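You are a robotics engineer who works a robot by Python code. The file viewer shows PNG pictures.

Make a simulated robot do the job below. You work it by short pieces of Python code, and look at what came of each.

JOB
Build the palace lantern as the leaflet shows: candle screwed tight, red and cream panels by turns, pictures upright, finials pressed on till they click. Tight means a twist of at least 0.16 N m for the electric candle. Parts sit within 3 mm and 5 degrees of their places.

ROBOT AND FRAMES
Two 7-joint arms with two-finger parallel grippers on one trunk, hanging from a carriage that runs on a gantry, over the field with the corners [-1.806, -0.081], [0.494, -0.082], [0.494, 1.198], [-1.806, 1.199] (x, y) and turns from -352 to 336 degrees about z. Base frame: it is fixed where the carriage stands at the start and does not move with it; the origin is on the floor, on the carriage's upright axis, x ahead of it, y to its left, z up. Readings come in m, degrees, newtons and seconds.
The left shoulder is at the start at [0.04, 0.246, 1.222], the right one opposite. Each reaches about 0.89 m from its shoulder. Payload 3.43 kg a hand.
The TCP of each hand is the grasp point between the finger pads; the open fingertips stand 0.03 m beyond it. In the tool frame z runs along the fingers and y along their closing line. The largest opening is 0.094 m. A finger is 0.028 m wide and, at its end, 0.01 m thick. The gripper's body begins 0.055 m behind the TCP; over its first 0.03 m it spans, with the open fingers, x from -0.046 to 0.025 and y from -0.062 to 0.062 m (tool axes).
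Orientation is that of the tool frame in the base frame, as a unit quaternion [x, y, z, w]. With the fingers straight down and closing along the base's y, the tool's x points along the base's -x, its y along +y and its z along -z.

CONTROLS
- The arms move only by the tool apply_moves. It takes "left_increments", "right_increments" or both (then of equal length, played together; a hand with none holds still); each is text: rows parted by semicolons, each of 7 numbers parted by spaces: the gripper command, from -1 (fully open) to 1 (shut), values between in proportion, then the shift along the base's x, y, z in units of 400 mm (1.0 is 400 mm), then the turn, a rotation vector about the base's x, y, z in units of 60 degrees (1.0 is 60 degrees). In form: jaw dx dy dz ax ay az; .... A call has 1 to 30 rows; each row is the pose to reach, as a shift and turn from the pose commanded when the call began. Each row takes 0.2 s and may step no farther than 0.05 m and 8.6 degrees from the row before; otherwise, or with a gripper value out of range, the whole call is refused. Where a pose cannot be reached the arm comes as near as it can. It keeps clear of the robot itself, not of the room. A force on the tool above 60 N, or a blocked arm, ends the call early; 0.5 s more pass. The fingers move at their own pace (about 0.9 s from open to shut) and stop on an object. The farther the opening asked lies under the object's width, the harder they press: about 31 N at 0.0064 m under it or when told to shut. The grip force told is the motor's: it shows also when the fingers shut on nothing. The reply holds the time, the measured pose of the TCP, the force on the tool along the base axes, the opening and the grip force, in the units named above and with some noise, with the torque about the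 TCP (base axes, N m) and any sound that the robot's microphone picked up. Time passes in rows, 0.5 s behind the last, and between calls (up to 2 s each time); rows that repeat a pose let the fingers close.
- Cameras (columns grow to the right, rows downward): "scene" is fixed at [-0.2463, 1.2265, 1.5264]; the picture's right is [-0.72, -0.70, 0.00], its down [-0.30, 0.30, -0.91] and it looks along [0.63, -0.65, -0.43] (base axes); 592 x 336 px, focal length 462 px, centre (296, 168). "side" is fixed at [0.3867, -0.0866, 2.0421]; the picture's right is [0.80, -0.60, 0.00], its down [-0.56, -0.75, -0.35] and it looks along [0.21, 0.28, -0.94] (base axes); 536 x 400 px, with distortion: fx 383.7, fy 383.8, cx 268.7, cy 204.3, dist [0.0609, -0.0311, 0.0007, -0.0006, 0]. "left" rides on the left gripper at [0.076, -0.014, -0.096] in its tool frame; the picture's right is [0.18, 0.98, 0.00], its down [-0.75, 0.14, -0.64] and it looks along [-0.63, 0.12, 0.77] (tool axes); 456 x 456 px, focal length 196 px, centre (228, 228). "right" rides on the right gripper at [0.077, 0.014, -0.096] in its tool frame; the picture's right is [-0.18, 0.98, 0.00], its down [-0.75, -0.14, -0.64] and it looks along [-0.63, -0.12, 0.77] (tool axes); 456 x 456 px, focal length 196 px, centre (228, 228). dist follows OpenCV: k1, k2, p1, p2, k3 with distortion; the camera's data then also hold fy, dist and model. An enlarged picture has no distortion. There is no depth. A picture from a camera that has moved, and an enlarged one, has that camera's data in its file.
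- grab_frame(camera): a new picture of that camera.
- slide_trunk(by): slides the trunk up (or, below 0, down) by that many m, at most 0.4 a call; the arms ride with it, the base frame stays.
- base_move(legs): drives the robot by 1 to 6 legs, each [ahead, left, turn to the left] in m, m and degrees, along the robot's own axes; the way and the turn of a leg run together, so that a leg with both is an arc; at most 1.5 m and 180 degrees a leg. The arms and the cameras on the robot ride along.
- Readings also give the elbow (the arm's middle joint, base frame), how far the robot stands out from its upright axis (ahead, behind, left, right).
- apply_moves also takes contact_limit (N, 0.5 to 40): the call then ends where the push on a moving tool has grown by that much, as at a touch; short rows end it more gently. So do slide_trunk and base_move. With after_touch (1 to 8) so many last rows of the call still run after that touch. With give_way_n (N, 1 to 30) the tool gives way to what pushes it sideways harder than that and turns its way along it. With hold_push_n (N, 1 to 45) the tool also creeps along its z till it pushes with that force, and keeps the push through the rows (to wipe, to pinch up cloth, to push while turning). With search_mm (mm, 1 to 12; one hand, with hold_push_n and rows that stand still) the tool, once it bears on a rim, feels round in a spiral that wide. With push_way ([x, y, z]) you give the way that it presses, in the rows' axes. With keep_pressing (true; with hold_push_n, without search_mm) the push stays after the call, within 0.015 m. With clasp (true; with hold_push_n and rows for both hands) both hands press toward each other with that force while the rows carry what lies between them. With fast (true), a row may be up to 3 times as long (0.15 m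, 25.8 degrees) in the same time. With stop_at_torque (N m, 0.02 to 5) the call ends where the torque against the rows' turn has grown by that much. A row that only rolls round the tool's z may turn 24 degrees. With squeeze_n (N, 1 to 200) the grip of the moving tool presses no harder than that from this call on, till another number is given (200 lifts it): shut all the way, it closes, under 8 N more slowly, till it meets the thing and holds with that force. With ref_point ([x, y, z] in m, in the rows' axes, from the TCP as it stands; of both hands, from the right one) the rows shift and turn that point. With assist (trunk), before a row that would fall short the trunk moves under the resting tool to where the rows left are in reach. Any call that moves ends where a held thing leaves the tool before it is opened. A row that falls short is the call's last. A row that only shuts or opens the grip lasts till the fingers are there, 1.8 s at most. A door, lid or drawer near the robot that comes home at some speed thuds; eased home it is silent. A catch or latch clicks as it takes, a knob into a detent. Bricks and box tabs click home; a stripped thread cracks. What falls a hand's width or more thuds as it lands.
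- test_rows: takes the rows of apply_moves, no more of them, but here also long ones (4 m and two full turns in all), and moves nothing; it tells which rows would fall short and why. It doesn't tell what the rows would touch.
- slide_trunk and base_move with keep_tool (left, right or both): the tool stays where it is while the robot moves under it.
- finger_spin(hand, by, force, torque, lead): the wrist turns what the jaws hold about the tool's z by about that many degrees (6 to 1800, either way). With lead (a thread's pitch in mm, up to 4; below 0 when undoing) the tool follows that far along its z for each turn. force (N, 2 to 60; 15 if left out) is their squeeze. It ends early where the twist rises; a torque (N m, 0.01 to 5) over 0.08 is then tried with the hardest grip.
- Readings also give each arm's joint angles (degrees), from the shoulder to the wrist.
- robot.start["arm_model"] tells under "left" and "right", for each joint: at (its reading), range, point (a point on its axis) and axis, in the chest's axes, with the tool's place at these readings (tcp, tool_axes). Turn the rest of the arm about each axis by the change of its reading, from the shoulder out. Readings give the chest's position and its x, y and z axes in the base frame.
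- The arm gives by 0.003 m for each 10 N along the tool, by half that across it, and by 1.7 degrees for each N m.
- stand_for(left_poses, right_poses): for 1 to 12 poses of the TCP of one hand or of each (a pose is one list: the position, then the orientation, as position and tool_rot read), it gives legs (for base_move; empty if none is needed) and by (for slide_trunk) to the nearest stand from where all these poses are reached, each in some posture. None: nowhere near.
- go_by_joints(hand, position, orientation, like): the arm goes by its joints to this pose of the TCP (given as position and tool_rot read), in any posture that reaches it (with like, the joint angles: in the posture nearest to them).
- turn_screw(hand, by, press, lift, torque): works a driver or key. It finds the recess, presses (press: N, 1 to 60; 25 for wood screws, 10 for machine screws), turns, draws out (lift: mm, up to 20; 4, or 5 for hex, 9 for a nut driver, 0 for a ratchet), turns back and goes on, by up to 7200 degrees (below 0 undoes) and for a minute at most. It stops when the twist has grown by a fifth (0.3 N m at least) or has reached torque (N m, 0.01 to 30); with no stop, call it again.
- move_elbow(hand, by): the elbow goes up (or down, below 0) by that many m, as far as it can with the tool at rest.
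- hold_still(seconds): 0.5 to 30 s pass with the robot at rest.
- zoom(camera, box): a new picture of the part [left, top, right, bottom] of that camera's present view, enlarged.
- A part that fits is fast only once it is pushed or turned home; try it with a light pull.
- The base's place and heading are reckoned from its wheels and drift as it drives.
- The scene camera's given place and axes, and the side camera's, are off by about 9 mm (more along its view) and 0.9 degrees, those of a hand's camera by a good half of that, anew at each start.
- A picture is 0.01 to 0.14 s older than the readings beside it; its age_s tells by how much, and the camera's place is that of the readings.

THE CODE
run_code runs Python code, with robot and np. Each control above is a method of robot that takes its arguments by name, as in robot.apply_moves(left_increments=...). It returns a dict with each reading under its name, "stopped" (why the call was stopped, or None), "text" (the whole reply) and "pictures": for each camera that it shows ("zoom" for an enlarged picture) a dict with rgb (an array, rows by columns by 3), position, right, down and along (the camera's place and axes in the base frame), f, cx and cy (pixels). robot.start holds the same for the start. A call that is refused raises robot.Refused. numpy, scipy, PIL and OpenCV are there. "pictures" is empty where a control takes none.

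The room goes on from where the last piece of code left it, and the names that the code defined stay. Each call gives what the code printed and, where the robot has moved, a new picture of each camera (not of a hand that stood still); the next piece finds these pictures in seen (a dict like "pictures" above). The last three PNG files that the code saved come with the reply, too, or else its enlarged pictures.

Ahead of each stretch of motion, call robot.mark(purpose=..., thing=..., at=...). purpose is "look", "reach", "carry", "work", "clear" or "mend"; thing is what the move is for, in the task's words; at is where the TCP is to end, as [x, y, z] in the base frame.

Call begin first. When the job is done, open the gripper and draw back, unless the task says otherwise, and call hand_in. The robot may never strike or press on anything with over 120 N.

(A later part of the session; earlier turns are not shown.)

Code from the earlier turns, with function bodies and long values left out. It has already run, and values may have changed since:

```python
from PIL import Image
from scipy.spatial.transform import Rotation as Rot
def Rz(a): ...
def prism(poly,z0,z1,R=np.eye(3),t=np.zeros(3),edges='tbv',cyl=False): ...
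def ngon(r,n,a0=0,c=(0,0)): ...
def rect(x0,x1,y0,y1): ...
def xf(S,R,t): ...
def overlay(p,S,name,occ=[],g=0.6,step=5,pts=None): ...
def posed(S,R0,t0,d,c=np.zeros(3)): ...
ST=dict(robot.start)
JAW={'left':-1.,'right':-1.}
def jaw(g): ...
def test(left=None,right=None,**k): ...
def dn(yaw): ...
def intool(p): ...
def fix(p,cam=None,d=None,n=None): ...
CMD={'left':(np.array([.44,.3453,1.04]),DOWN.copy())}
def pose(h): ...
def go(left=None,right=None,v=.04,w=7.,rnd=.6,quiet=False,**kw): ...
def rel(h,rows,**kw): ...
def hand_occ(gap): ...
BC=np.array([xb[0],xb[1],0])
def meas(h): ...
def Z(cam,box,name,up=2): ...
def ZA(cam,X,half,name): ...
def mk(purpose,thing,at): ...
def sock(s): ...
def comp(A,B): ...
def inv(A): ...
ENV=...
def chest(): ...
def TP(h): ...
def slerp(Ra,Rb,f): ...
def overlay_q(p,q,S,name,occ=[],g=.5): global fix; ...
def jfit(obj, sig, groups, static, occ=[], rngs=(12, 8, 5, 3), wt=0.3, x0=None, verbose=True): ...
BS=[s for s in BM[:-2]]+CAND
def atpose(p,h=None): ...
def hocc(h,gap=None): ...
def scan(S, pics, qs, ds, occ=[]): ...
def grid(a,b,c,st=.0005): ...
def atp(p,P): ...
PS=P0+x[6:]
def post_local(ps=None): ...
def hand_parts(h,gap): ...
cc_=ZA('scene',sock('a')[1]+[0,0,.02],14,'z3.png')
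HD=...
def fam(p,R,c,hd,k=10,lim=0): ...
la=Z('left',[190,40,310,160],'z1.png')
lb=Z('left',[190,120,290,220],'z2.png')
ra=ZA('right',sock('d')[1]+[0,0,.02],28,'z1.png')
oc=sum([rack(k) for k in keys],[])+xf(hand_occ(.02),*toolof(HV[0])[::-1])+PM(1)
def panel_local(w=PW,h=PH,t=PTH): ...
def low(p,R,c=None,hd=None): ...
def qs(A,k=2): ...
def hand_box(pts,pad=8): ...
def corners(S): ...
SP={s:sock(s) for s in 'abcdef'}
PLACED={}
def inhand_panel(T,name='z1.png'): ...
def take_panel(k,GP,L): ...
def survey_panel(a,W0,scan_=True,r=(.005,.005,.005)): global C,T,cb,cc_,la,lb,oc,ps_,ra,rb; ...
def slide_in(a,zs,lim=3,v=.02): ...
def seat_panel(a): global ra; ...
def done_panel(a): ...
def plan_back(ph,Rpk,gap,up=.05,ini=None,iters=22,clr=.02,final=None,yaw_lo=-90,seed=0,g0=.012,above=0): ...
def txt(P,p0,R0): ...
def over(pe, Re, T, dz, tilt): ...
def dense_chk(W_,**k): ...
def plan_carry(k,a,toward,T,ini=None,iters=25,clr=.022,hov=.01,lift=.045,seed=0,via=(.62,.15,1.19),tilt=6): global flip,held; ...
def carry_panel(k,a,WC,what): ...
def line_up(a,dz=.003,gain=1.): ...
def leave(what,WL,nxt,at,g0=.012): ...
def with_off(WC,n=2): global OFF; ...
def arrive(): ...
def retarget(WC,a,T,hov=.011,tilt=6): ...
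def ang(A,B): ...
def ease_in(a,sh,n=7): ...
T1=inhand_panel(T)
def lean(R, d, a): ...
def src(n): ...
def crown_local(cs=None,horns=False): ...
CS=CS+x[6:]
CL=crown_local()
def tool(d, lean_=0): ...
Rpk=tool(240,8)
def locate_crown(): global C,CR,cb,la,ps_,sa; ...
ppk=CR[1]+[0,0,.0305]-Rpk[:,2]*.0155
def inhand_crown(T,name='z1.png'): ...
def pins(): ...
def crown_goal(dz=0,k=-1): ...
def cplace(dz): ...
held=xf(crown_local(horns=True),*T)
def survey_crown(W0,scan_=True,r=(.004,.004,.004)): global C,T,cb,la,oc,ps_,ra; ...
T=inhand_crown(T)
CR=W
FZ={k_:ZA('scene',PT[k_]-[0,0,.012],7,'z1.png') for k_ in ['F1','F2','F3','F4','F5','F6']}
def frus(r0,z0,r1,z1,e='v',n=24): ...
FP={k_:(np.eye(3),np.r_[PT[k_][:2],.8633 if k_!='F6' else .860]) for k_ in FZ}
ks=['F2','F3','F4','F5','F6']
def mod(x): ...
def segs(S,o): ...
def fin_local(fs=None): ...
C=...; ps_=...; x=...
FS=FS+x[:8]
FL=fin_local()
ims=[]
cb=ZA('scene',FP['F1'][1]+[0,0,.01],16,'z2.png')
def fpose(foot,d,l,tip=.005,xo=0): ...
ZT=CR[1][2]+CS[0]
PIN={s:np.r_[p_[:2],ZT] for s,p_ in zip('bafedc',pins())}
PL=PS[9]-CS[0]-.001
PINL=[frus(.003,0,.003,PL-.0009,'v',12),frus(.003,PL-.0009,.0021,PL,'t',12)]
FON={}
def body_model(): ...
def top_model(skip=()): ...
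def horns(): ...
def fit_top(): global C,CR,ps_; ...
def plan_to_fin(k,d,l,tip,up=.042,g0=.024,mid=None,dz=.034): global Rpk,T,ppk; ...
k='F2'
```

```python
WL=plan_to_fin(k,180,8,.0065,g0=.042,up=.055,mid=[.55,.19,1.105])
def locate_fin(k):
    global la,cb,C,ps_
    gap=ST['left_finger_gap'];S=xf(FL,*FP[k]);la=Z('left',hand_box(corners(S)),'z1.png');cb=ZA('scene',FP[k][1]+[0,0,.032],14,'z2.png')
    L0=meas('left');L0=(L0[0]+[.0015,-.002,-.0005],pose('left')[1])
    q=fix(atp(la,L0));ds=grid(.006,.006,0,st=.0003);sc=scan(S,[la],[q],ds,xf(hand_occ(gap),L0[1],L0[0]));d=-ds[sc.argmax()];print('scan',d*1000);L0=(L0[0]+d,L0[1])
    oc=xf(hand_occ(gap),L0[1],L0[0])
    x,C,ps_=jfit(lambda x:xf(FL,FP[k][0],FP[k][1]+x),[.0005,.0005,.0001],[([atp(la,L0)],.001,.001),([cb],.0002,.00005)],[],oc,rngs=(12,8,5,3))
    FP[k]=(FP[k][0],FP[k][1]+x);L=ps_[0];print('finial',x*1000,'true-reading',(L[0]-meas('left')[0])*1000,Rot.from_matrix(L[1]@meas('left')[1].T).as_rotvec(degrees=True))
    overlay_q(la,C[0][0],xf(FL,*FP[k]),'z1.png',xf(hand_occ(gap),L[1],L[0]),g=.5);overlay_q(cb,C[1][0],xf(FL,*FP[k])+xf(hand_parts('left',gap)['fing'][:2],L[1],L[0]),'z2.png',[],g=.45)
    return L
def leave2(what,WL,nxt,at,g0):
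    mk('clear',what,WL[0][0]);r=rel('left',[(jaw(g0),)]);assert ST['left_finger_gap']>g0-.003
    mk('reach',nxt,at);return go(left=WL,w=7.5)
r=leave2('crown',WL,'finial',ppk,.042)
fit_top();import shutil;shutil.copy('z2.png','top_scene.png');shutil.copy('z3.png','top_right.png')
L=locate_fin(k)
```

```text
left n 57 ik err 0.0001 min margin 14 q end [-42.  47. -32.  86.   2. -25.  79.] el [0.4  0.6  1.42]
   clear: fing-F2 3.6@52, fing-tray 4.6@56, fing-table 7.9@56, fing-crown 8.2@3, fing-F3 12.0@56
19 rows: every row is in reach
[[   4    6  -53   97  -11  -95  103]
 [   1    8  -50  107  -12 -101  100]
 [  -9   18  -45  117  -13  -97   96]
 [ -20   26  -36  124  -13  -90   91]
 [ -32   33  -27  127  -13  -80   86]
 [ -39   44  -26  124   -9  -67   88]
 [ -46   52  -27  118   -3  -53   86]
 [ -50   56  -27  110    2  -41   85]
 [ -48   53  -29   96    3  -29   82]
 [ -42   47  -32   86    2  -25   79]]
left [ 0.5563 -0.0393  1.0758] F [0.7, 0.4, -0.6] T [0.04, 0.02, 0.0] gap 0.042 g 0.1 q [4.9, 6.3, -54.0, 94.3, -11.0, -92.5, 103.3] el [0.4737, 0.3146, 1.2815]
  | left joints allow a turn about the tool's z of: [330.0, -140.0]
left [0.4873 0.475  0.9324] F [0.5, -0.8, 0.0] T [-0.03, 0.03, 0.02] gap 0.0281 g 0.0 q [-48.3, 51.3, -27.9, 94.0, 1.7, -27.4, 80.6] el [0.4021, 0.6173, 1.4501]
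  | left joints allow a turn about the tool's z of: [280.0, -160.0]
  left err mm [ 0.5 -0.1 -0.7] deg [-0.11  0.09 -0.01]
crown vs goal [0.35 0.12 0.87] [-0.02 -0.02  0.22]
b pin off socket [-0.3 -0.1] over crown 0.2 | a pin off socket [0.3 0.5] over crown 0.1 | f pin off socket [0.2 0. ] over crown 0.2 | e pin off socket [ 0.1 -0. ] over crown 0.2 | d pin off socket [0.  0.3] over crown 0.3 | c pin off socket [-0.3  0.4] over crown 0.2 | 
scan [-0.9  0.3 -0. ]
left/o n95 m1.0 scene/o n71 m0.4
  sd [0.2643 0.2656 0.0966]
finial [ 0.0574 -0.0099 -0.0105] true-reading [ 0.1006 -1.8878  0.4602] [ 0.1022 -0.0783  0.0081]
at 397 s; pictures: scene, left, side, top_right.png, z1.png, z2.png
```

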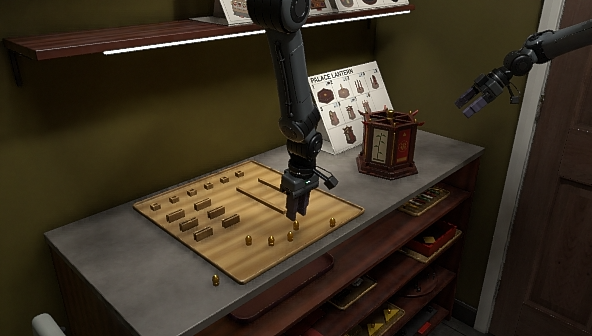

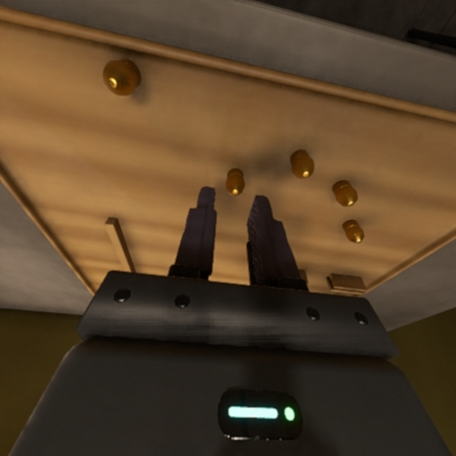

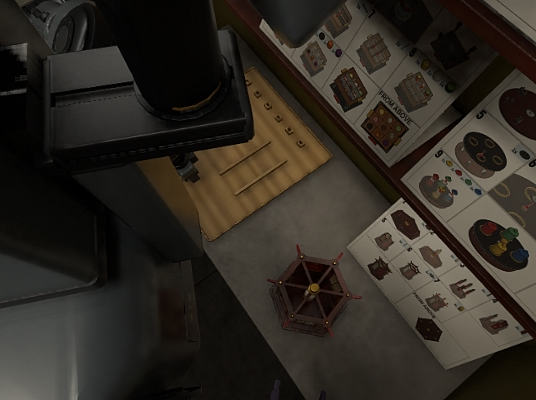

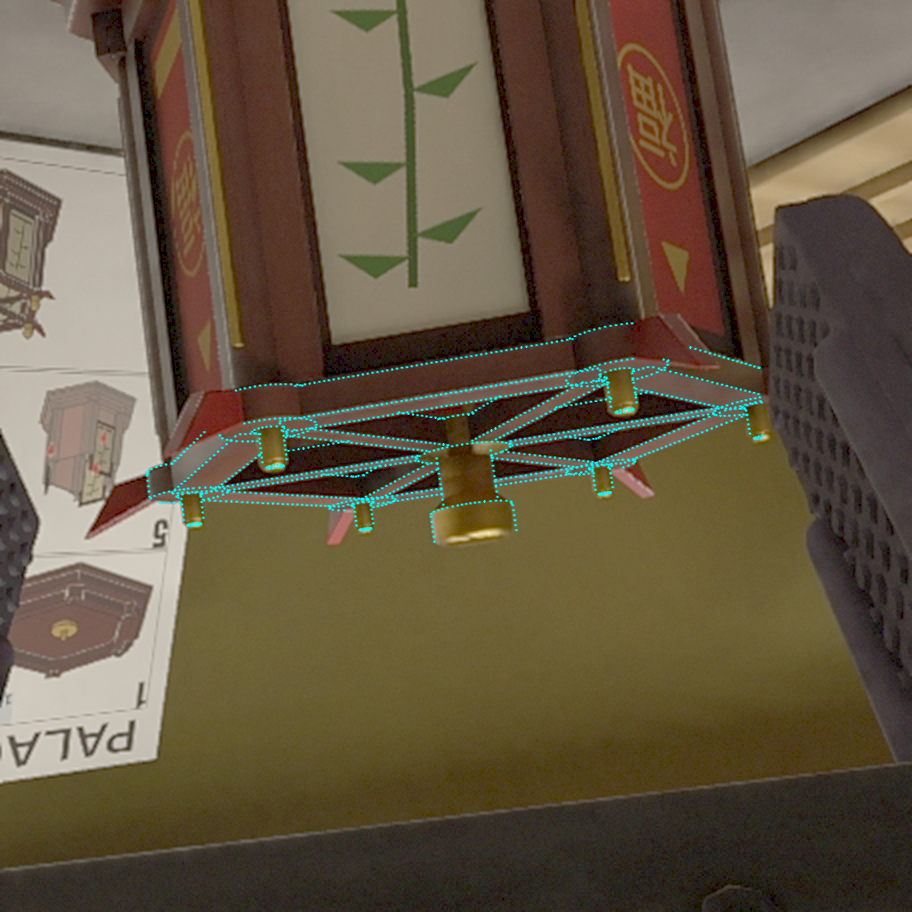

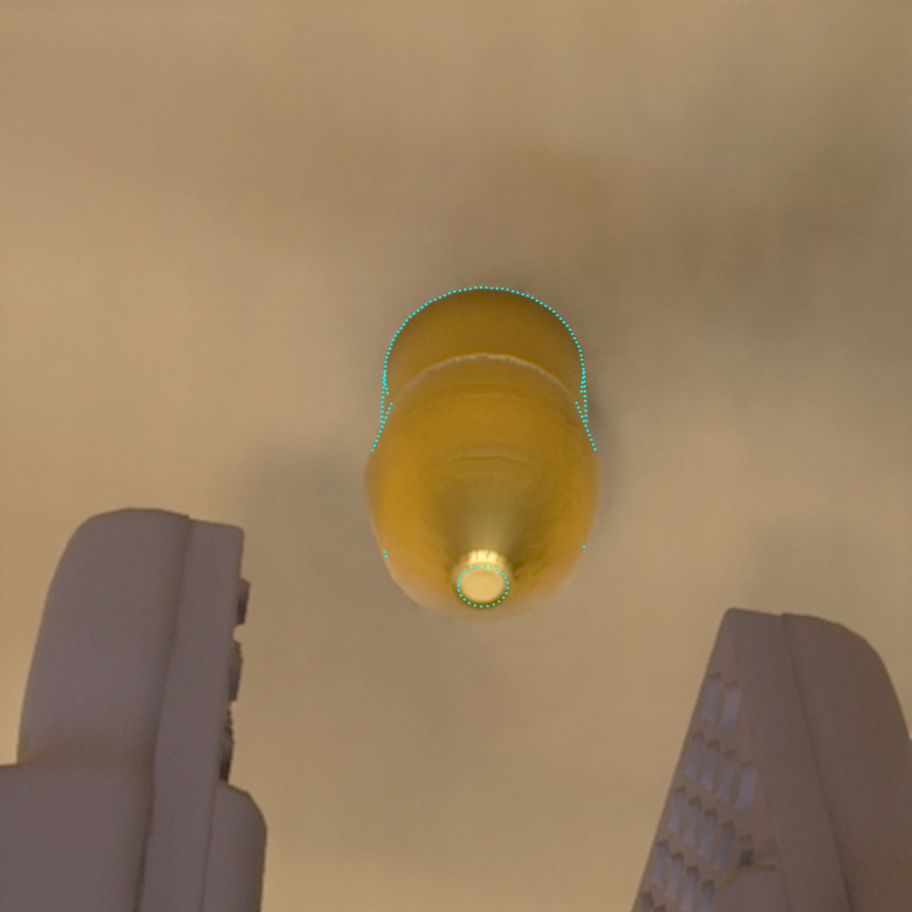

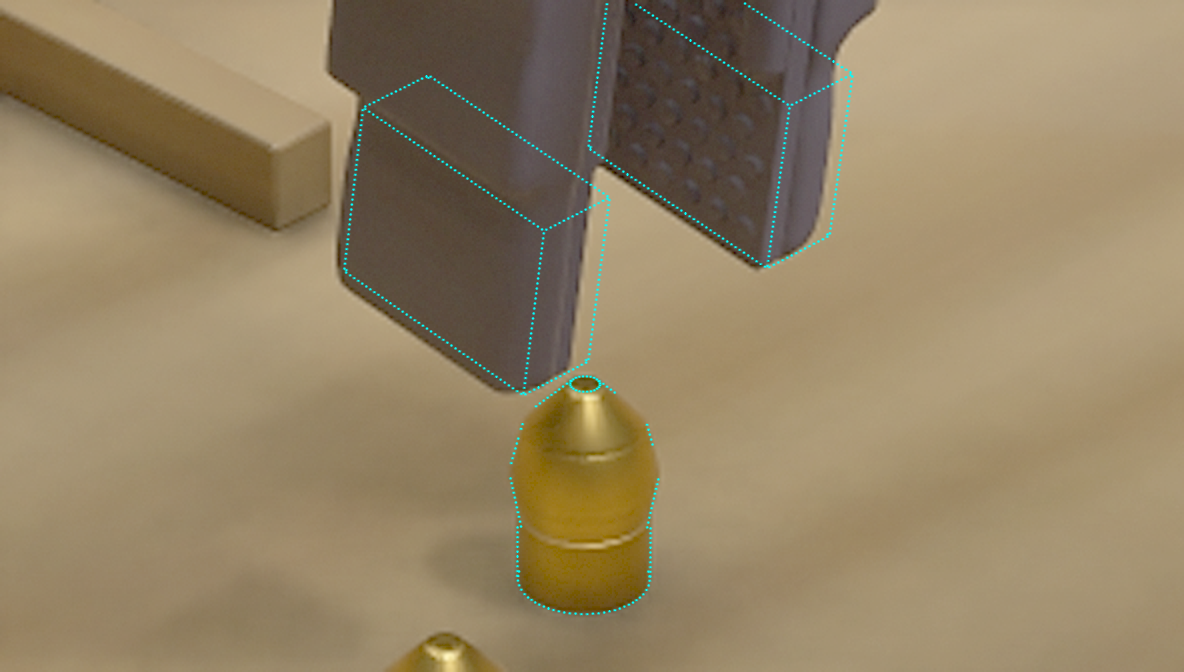

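```python
EQ=np.array([0,0,.014])
def inhand_fin(T,name='z1.png',tilt=.03,free=True):
    global la
    gap=ST['left_finger_gap'];la=Z('left',hand_box(corners(xf(FL,*comp(TP('left'),T)))),name);I=[intool(la)]
    oc=[prism(rect(-.013,.013,gap/2+.0005,gap/2+.012),-.055,.03),prism(rect(-.013,.013,-gap/2-.012,-gap/2-.0005),-.055,.03)]
    ds=grid(.004,.003,0,st=.0002);sc=scan(xf(FL,*T),I,[fix(I[0])],ds,oc);T=(T[0],T[1]+ds[sc.argmax()])
    x,C,_=jfit(lambda x:posed(FL,*T,x,EQ)[0],[.001,.001,.0005,tilt,tilt,1e-6],[(I,0,0)],[],oc,rngs=(12,8,5,4));T=posed([],*T,x,EQ)[1:]
    overlay(I[0],xf(FL,*T),name,oc,g=.5);print('equator in tool',(T[1]+T[0]@EQ)*1000,'axis',T[0][:,2].round(4));return T
def take_fin(k,d,l,tip,L,xo=0):
    global T,T1,cb
    CMD['left']=L;ppk,Rpk=fpose(FP[k][1],d,l,tip,xo);T=comp(inv((Rpk,ppk)),FP[k])
    r=go(left=[(ppk+[0,0,.022],Rpk,jaw(.027)),(ppk,Rpk,jaw(.026))],v=.012);print('planned',(T[1]+T[0]@EQ)*1000,T[0][:,2].round(4))
    T1=inhand_fin(T,tilt=.003);cb=ZA('scene',FP[k][1]+[0,0,.015],12,'z2.png')
    Rw,tw=comp(FP[k],inv(T1));overlay(cb,xf(hand_parts('left',ST['left_finger_gap'])['fing'][:2],Rw,tw),'z2.png',g=.45)
take_fin(k,180,8,.0065,L)
```

```text
left [0.4852 0.4789 0.8975] F [-0.7, -0.5, -0.1] T [-0.02, -0.04, 0.02] gap 0.0261 g 0.0 q [-43.1, 46.5, -30.0, 85.3, 1.1, -23.8, 77.3] el [0.3951, 0.5965, 1.4208]
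  | left joints allow a turn about the tool's z of: [310.0, -170.0]
  left err mm [-1.6  3.8 -1.6] deg [-0.3   0.09 -0.6 ]
planned [ 0.  -0.  22.5] [-0.1392 -0.     -0.9903]
left/o n119 m1.3
  sd [0.1874 0.05   0.2882 2.5169 2.7903 0.001 ]
equator in tool [-1.4889 -0.923  21.4827] axis [-0.1412 -0.0031 -0.99  ]
at 399 s; pictures: scene, left, side, z1.png, z2.png
```

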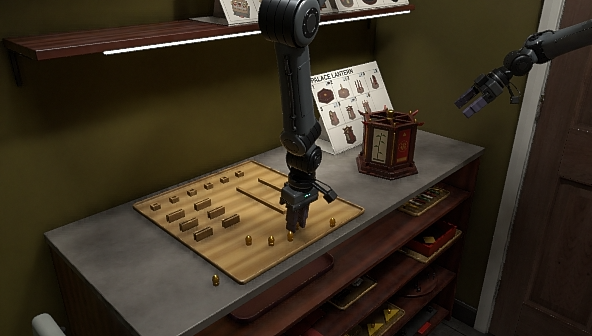

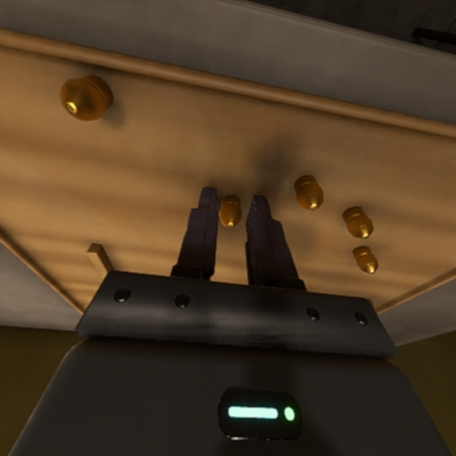

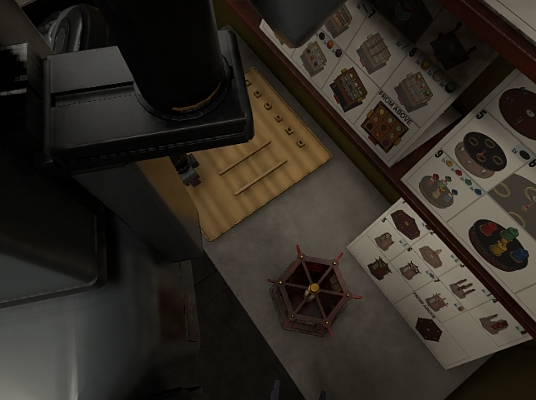

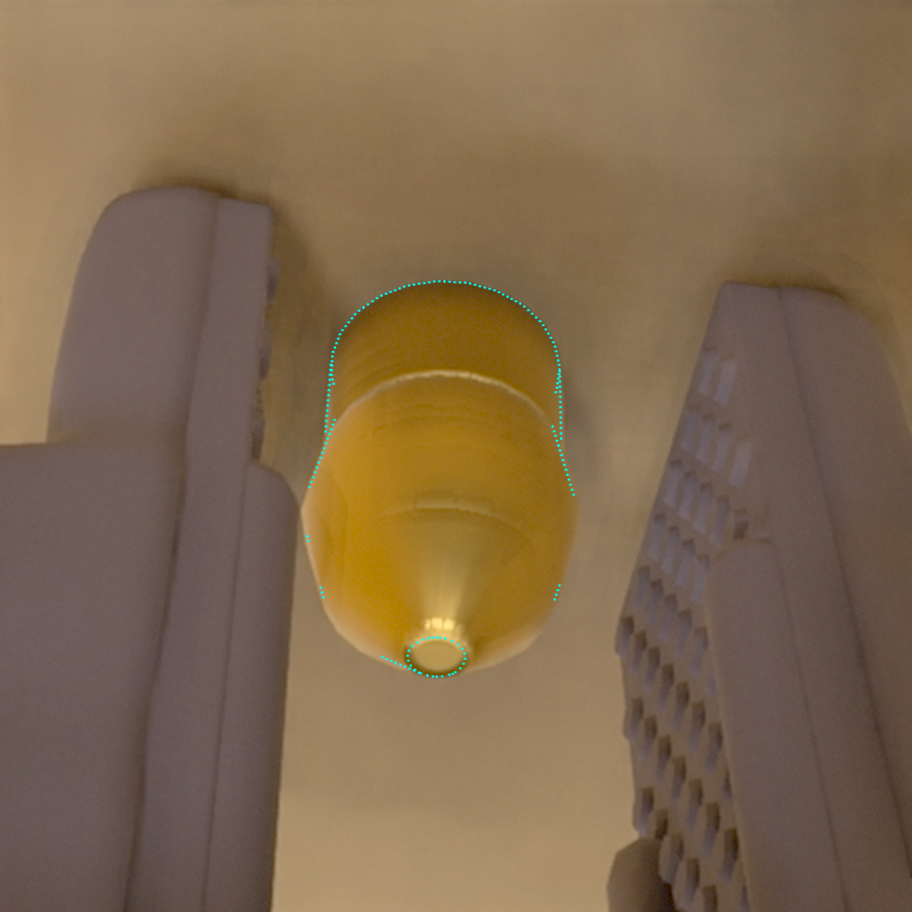

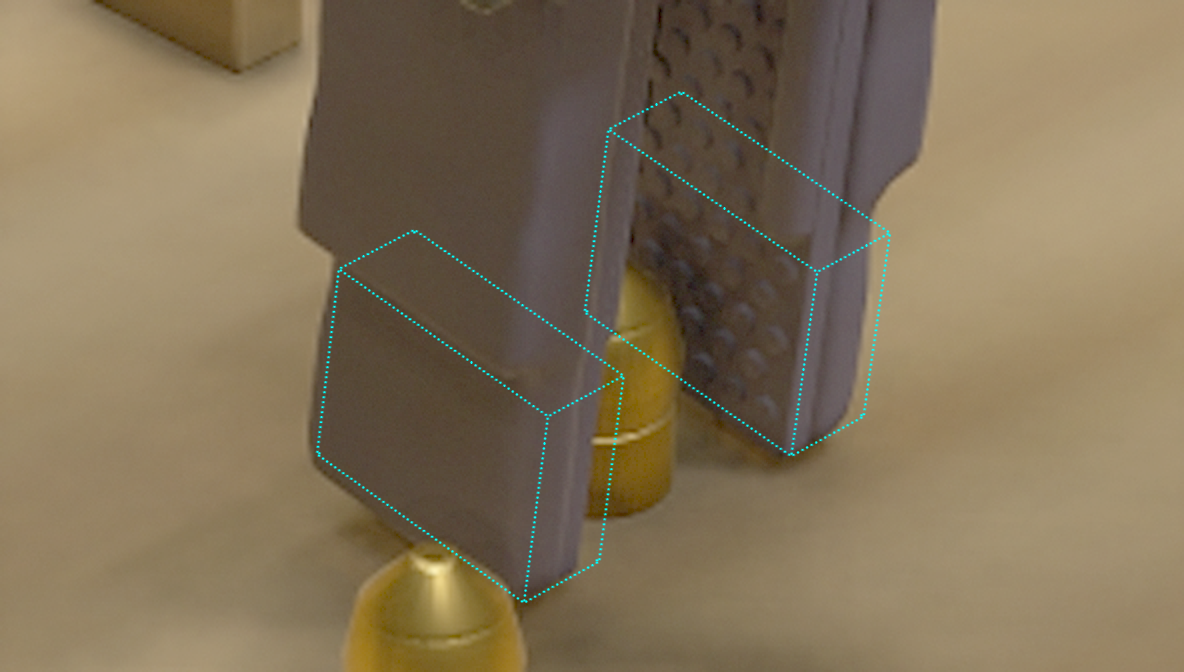

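```python
def grip_fin():
    global T
    e=T1[1]+T1[0]@EQ;dy=e[1]-.0002;R=pose('left')[1];d=R[:,1]*dy if abs(dy)>.0005 else np.zeros(3);print('shift',d*1000)
    r=rel('left',([(None,d)] if d.any() else[])+[(1,d)],squeeze_n=34);assert .012<ST['left_finger_gap']<.019,ST['left_finger_gap']
    T=inhand_fin((T1[0],T1[1]-[0,dy,0]))
    cb=ZA('scene',FP[k][1]+[0,0,.015],12,'z2.png');overlay(cb,xf(FL,*FP[k]),'z2.png',g=.45)
def fplace(s,d,dz,T_=None):
    # tool pose with the finial upright, its foot dz over the crown at pin s, camera toward d
    T_=T if T_ is None else T_;R=dn(d-180);a=R@T_[0][:,2];v=np.cross(a,[0,0,1]);R=Rot.from_rotvec(v/max(1e-9,np.linalg.norm(v))*np.arccos(np.clip(a[2],-1,1))).as_matrix()@R
    return PIN[s]+[0,0,dz]-R@T_[1],R
def plan_fin(s,d,mid=(.55,.17,1.11),hov=.007):
    global held
    p,R=pose('left');pe,Re=fplace(s,d,PL+hov);held=xf([prism(ngon(.0083,8),0,.0255)],*T)
    v=np.array(mid)-pe;v[2]=0;v/=np.linalg.norm(v)
    WC=[(p+[0,0,.04],R),(np.array(mid),slerp(R,Re,.55)),(pe+v*.012+[0,0,.03],Re),(pe,Re)]
    A=dense_chk(WC+[fplace(s,d,0)],held=held,lim=.025,skip=(k,));qs(A,6);test(left=WC+[fplace(s,d,0)],w=7.5);return WC
grip_fin()
WC=plan_fin('c',133,mid=(.575,.14,1.125))
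```

```text
shift [-0.    -1.123  0.   ]
left [0.4838 0.4762 0.8979] F [0.0, 0.9, -0.2] T [0.05, 0.0, -0.03] gap 0.0155 g 31.6 q [-43.1, 46.4, -30.0, 85.4, 1.2, -24.0, 77.3] el [0.3951, 0.5965, 1.4208]
  | left joints allow a turn about the tool's z of: [310.0, -170.0]
left/o n93 m1.2
  sd [0.2872 0.0871 0.4221 4.6465 7.7085 0.001 ]
equator in tool [-1.4599  0.2209 21.2468] axis [-0.149  -0.0034 -0.9888]
left n 60 ik err 0.0002 min margin 17 q end [ 14.   0. -44.  81. -41. -80.  63.] el [0.51 0.26 1.3 ]
   clear: held-Sc -0.8@58, held-crown 0.2@59, fing-crown 3.4@59, fing-Sc 4.3@59, held-tray 5.9@0, fing-tray 9.2@0, held-table 9.2@0, held-W283 11.2@59, held-W343 11.2@59, fing-table 12.5@0, fing-W343 14.2@59, fing-W283 14.2@59, fing-F3 18.6@0
[[-48  51 -28  96   2 -29  80]
 [-47  53 -28 107   0 -40  78]
 [-42  52 -29 116  -5 -51  75]
 [-35  47 -28 122 -16 -62  76]
 [-30  31 -20 125 -37 -75  76]
 [-25  12 -15 124 -47 -88  65]
 [-14   7 -23 116 -48 -92  63]
 [ -3   2 -29 104 -48 -93  62]
 [  8  -2 -36  89 -46 -88  61]
 [ 14   0 -44  81 -41 -80  63]]
20 rows: every row is in reach
at 400 s; pictures: scene, left, side, z1.png, z2.png
```

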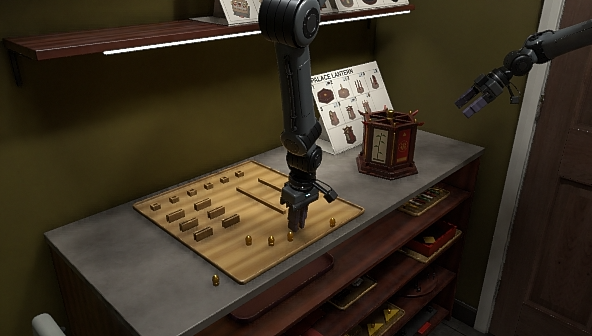

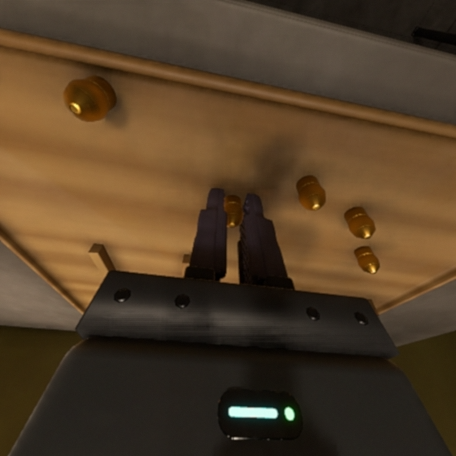

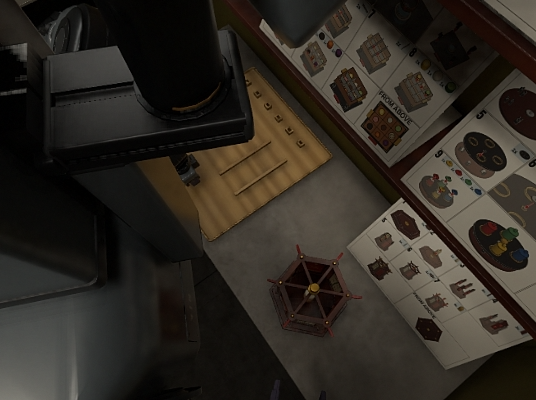

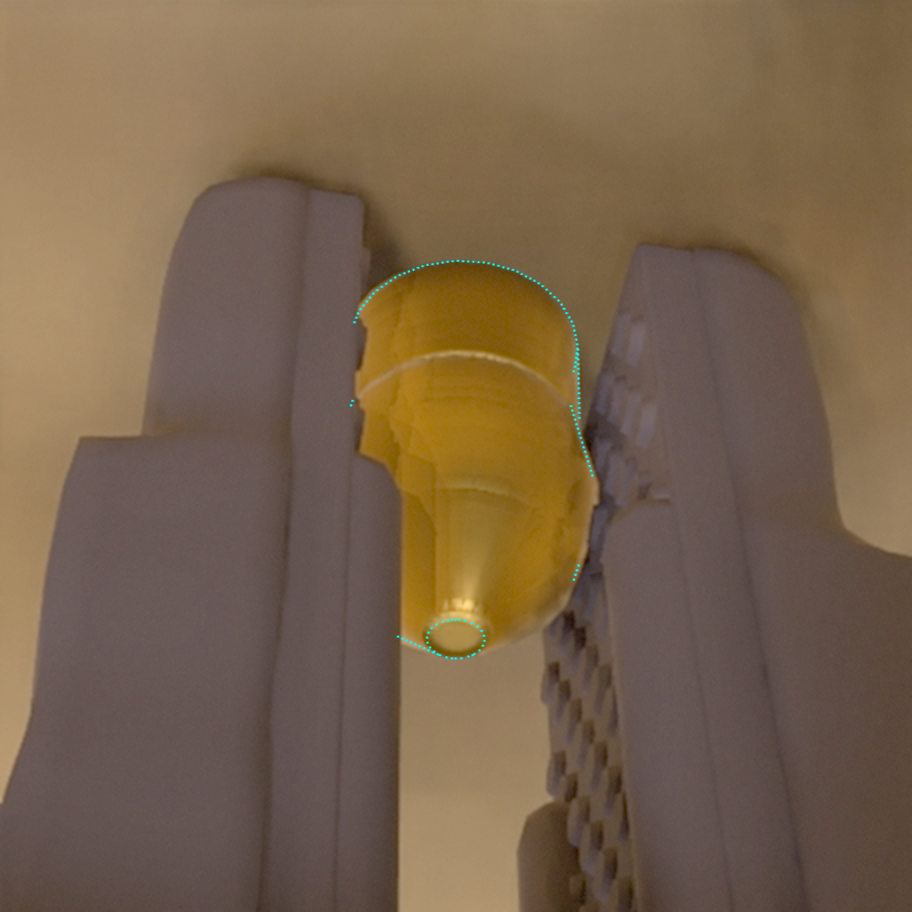

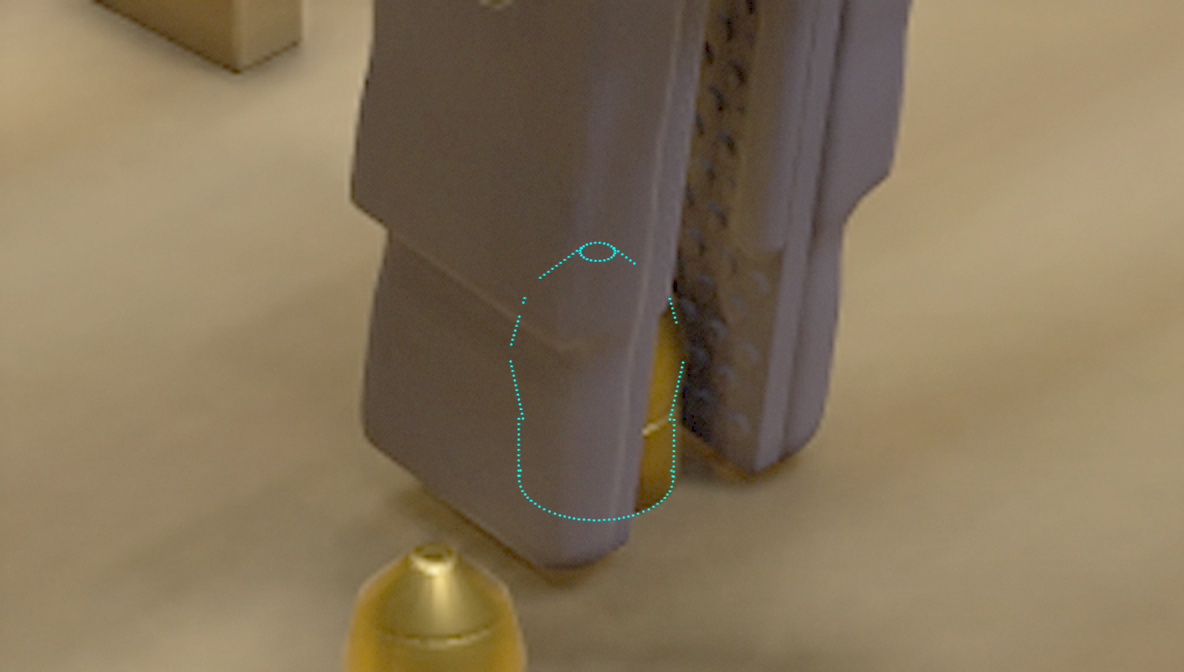

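```python
def focc():
    g=ST['left_finger_gap'];t,R=pose('left')
    return xf([prism(rect(-.0145,.0145,g/2+.0003,g/2+.0115),-.055,.0315),prism(rect(-.0145,.0145,-g/2-.0115,-g/2-.0003),-.055,.0315)]+hand_parts('left',g)['fing'][2:]+hand_parts('left',g)['body'],R,t)
def survey_fin(s,W0,scan_=True,r=.004,pin=True):
    global la,lb,cb,cc_,ra,C,ps_,oc,T
    X=PIN[s]+[0,0,.014];S0=xf(FL,*W0)
    cb=ZA('scene',X,9,'z1.png');cc_=ZA('scene',np.r_[BC[:2],1.04],30,'z1.png');ra=ZA('right',X,38,'z1.png')
    la=Z('left',hand_box(np.r_[corners(S0),[PIN[s]]],4),'z2.png');lb=Z('left',[78,0,378,300],'z2.png')
    st=top_model(skip=(s,))+body_model()
    L0=comp(W0,inv(T))[::-1]
    if scan_:
        ds=grid(r,r,r/2,st=.0005);top=top_model();sc=scan(top,[lb],[fix(atp(lb,L0))],ds,S0+focc()+horns());d=-ds[sc.argmax()];print('left scan',d*1000);L0=(L0[0]+d,L0[1]);W0=(W0[0],W0[1]+d);CMD['left']=L0
    oc=focc()+hocc('right')+horns()
    def mod(x):return posed(FL,*W0,np.r_[x[:5],0],EQ)[0]+(xf(PINL,np.eye(3),PIN[s]+np.r_[x[5:7],0]) if pin else[])
    G=[([cb,cc_],.0008,.0002),([atpose(ra)],.0005,.0015),([atp(la,L0),atp(lb,L0)],.001,.004)]
    x,C,ps_=jfit(mod,[.001]*3+[.012,.012,.0003,.0003],G,st,oc,rngs=(10,7,5,3,3))
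    W=posed([],*W0,np.r_[x[:5],0],EQ)[1:];PIN[s]=PIN[s]+np.r_[x[5:7],0]
    print('pin moved',(x[5:7]*1000).round(2),'foot vs pin (x,y) mm',((W[1]-PIN[s])[:2]*1000).round(2),'over crown %.2f over tip %.2f'%((W[1][2]-PIN[s][2])*1000,(W[1][2]-PIN[s][2]-PL)*1000),'tilt',np.degrees(W[0][:2,2]).round(2))
    S=xf(FL,*W)+top_model();overlay_q(ra,C[1][0],S,'z1.png',oc,g=.45);overlay_q(la,C[2][0],S,'z2.png',oc,g=.45);overlay_q(cb,C[0][0],S,'z3.png',oc,g=.45)
    L=ps_[2];print('left true-reading',(L[0]-meas('left')[0])*1000,Rot.from_matrix(L[1]@meas('left')[1].T).as_rotvec(degrees=True));CMD['left']=L;T=comp(inv(TP('left')),W);print('equator in tool',((T[1]+T[0]@EQ)*1000).round(2),T[0][:,2].round(3))
    return W
def carry_fin(s,d,WC):
    WC=with_off(WC);ENV.pop(k);mk('carry','finial',fplace(s,d,0)[0]);return go(left=WC,w=7.5)
BL=np.array([.001,-.001,.0005])
r=carry_fin('c',133,WC)
W=survey_fin('c',arrive())
```

```text
OFF [ 2.0443 -1.2119  0.6706]
left [ 0.6123 -0.0956  1.0891] F [0.3, 0.2, -0.4] T [-0.01, -0.01, -0.01] gap 0.0155 g 31.4 q [11.8, -1.2, -40.8, 83.5, -41.6, -83.6, 60.7] el [0.4968, 0.2567, 1.2931]
  | left joints allow a turn about the tool's z of: [340.0, -190.0]
  left err mm [-1.9  3.4 -0.1] deg [0.12 0.18 0.09]
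left scan [1.5 2.5 1. ]
scene/o n80 m1.3 scene/s n721 m1.4 scene/o n61 m1.1 scene/s n1724 m0.9 right/o n39 m0.9 right/s n1082 m0.9 left/o n113 m1.3 left/s n404 m1.3 left/o n49 m1.1 left/s n1702 m0.9
  sd [0.0932 0.0844 0.1025 3.776  5.4741 0.101  0.116 ]
pin moved [-0.08 -0.11] foot vs pin (x,y) mm [1.2  2.39] over crown 16.30 over tip 7.20 tilt [0.16 0.32]
left true-reading [ 0.9712  0.079  -0.241 ] [ 0.0987 -0.1528 -0.0685]
equator in tool [-1.45  0.23 21.35] [-0.144  0.005 -0.99 ]
at 404 s; pictures: scene, left, side, z1.png, z2.png, z3.png
```

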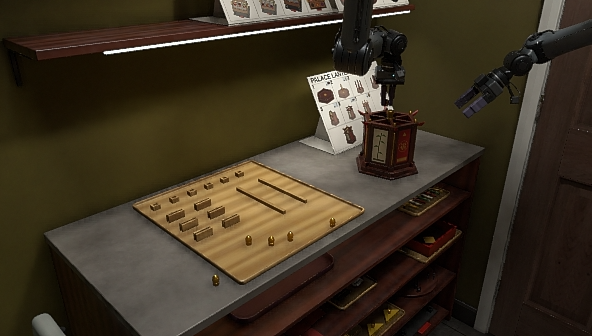

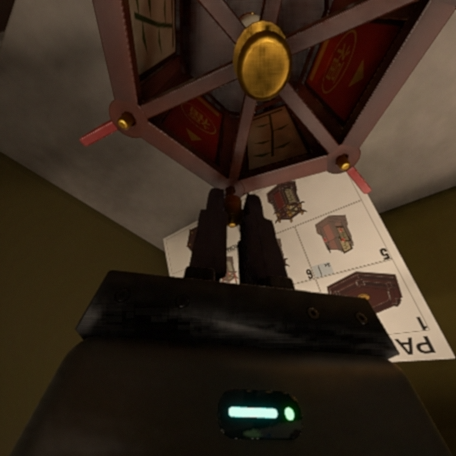

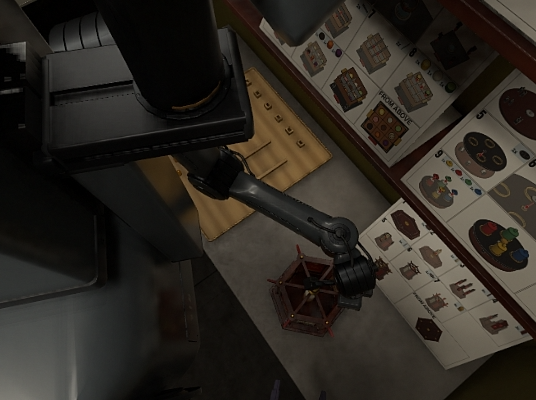

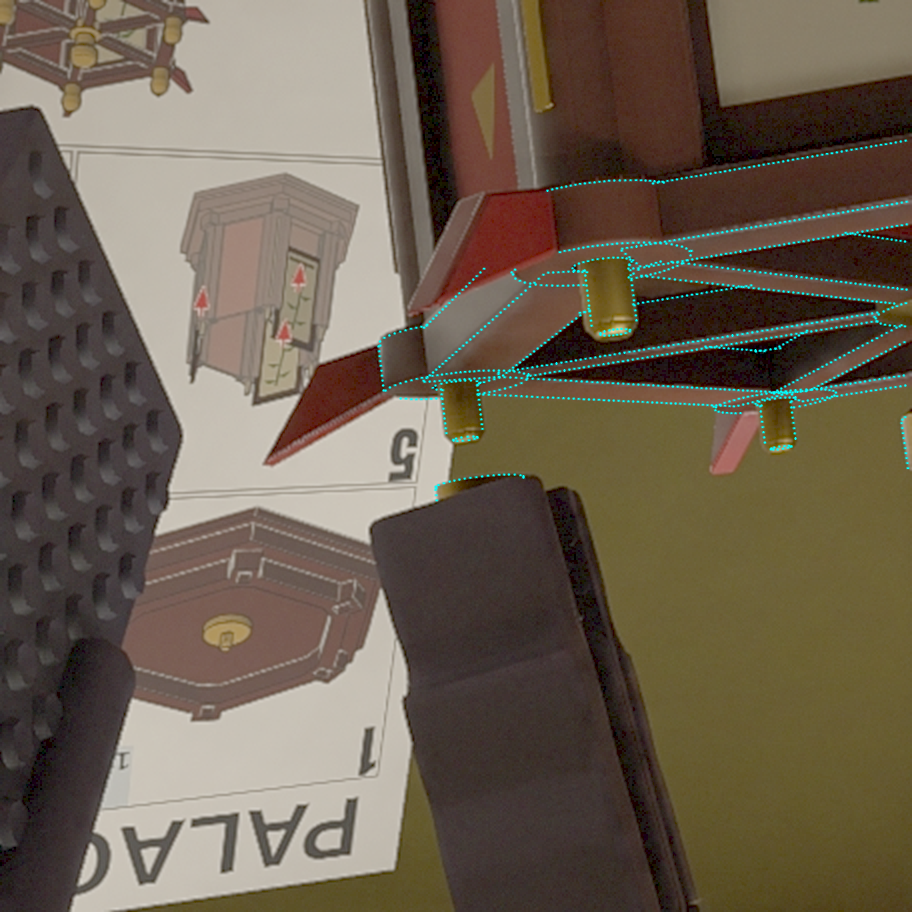

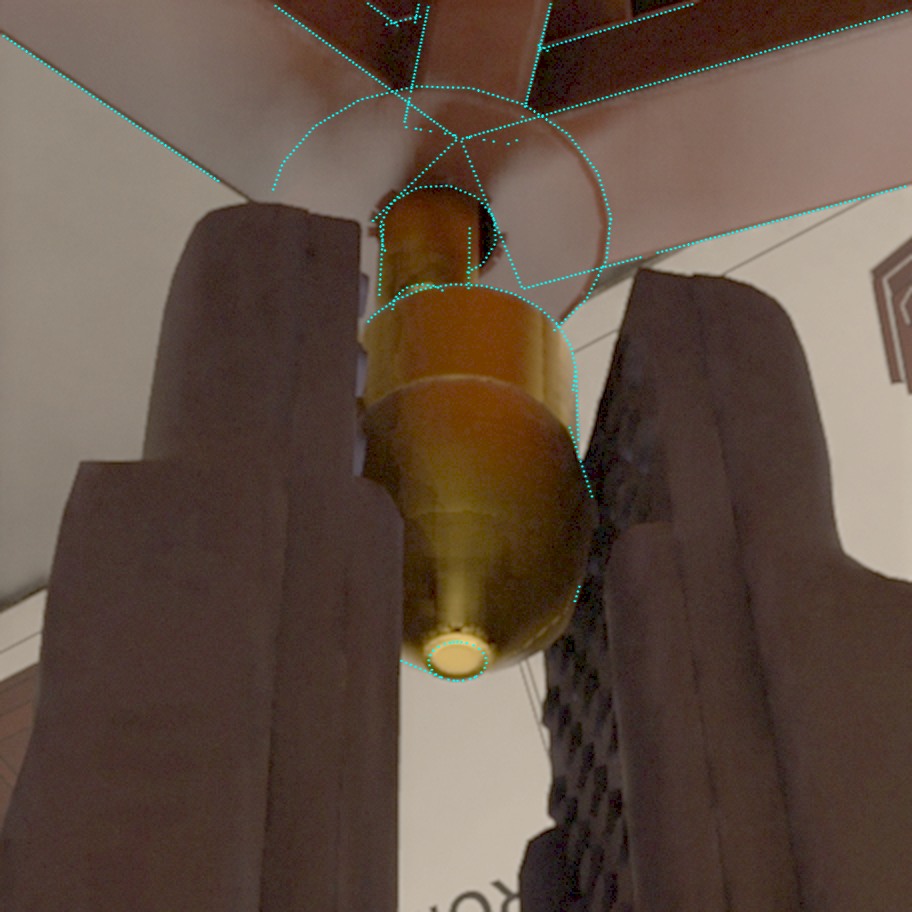

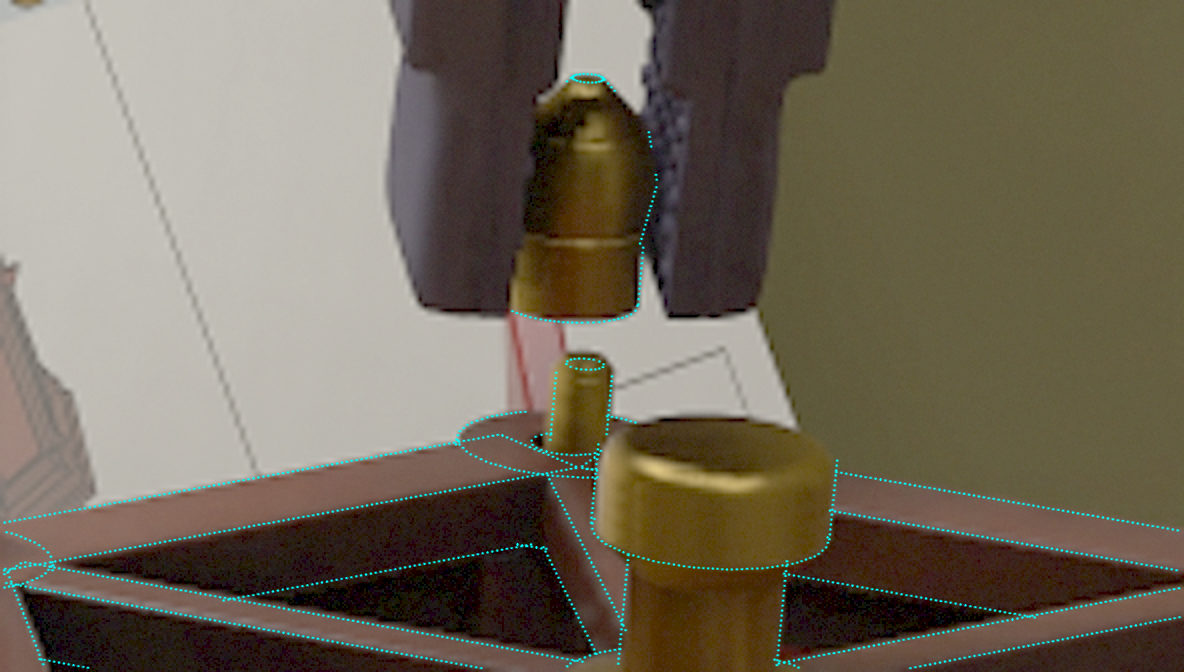

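```python
def fin_up(s,W,dz=.0025,gain=.9):
    d=PIN[s]+[0,0,PL+dz]-W[1];d[:2]*=gain;n=max(1,int(np.ceil(np.linalg.norm(d)/.004)))
    r=rel('left',[(None,d*(i+1)/n) for i in range(n)]);return survey_fin(s,comp(TP('left'),T),r=.0025)
W=fin_up('c',W,.003)
```

```text
left [ 0.6106 -0.0991  1.0843] F [0.0, 0.1, -0.5] T [-0.01, 0.0, 0.02] gap 0.0155 g 31.0 q [12.4, -1.1, -41.7, 82.5, -41.1, -82.7, 60.6] el [0.5013, 0.2542, 1.2936]
  | left joints allow a turn about the tool's z of: [340.0, -180.0]
left scan [0.5  0.5  0.25]
scene/o n88 m1.5 scene/s n727 m1.5 scene/o n60 m0.8 scene/s n1723 m0.9 right/o n34 m0.4 right/s n1078 m0.9 left/o n96 m0.8 left/s n389 m1.3 left/o n42 m1.4 left/s n1684 m0.9
  sd [0.0949 0.0858 0.1078 3.9212 5.4849 0.1369 0.1296]
pin moved [-0.02 -0.28] foot vs pin (x,y) mm [0.44 0.68] over crown 12.28 over tip 3.18 tilt [0.24 0.72]
left true-reading [1.951  1.5434 0.53  ] [-0.0207 -0.109   0.1611]
equator in tool [-1.31  0.31 21.32] [-0.14   0.011 -0.99 ]
at 405 s; pictures: scene, left, side, z1.png, z2.png, z3.png
```

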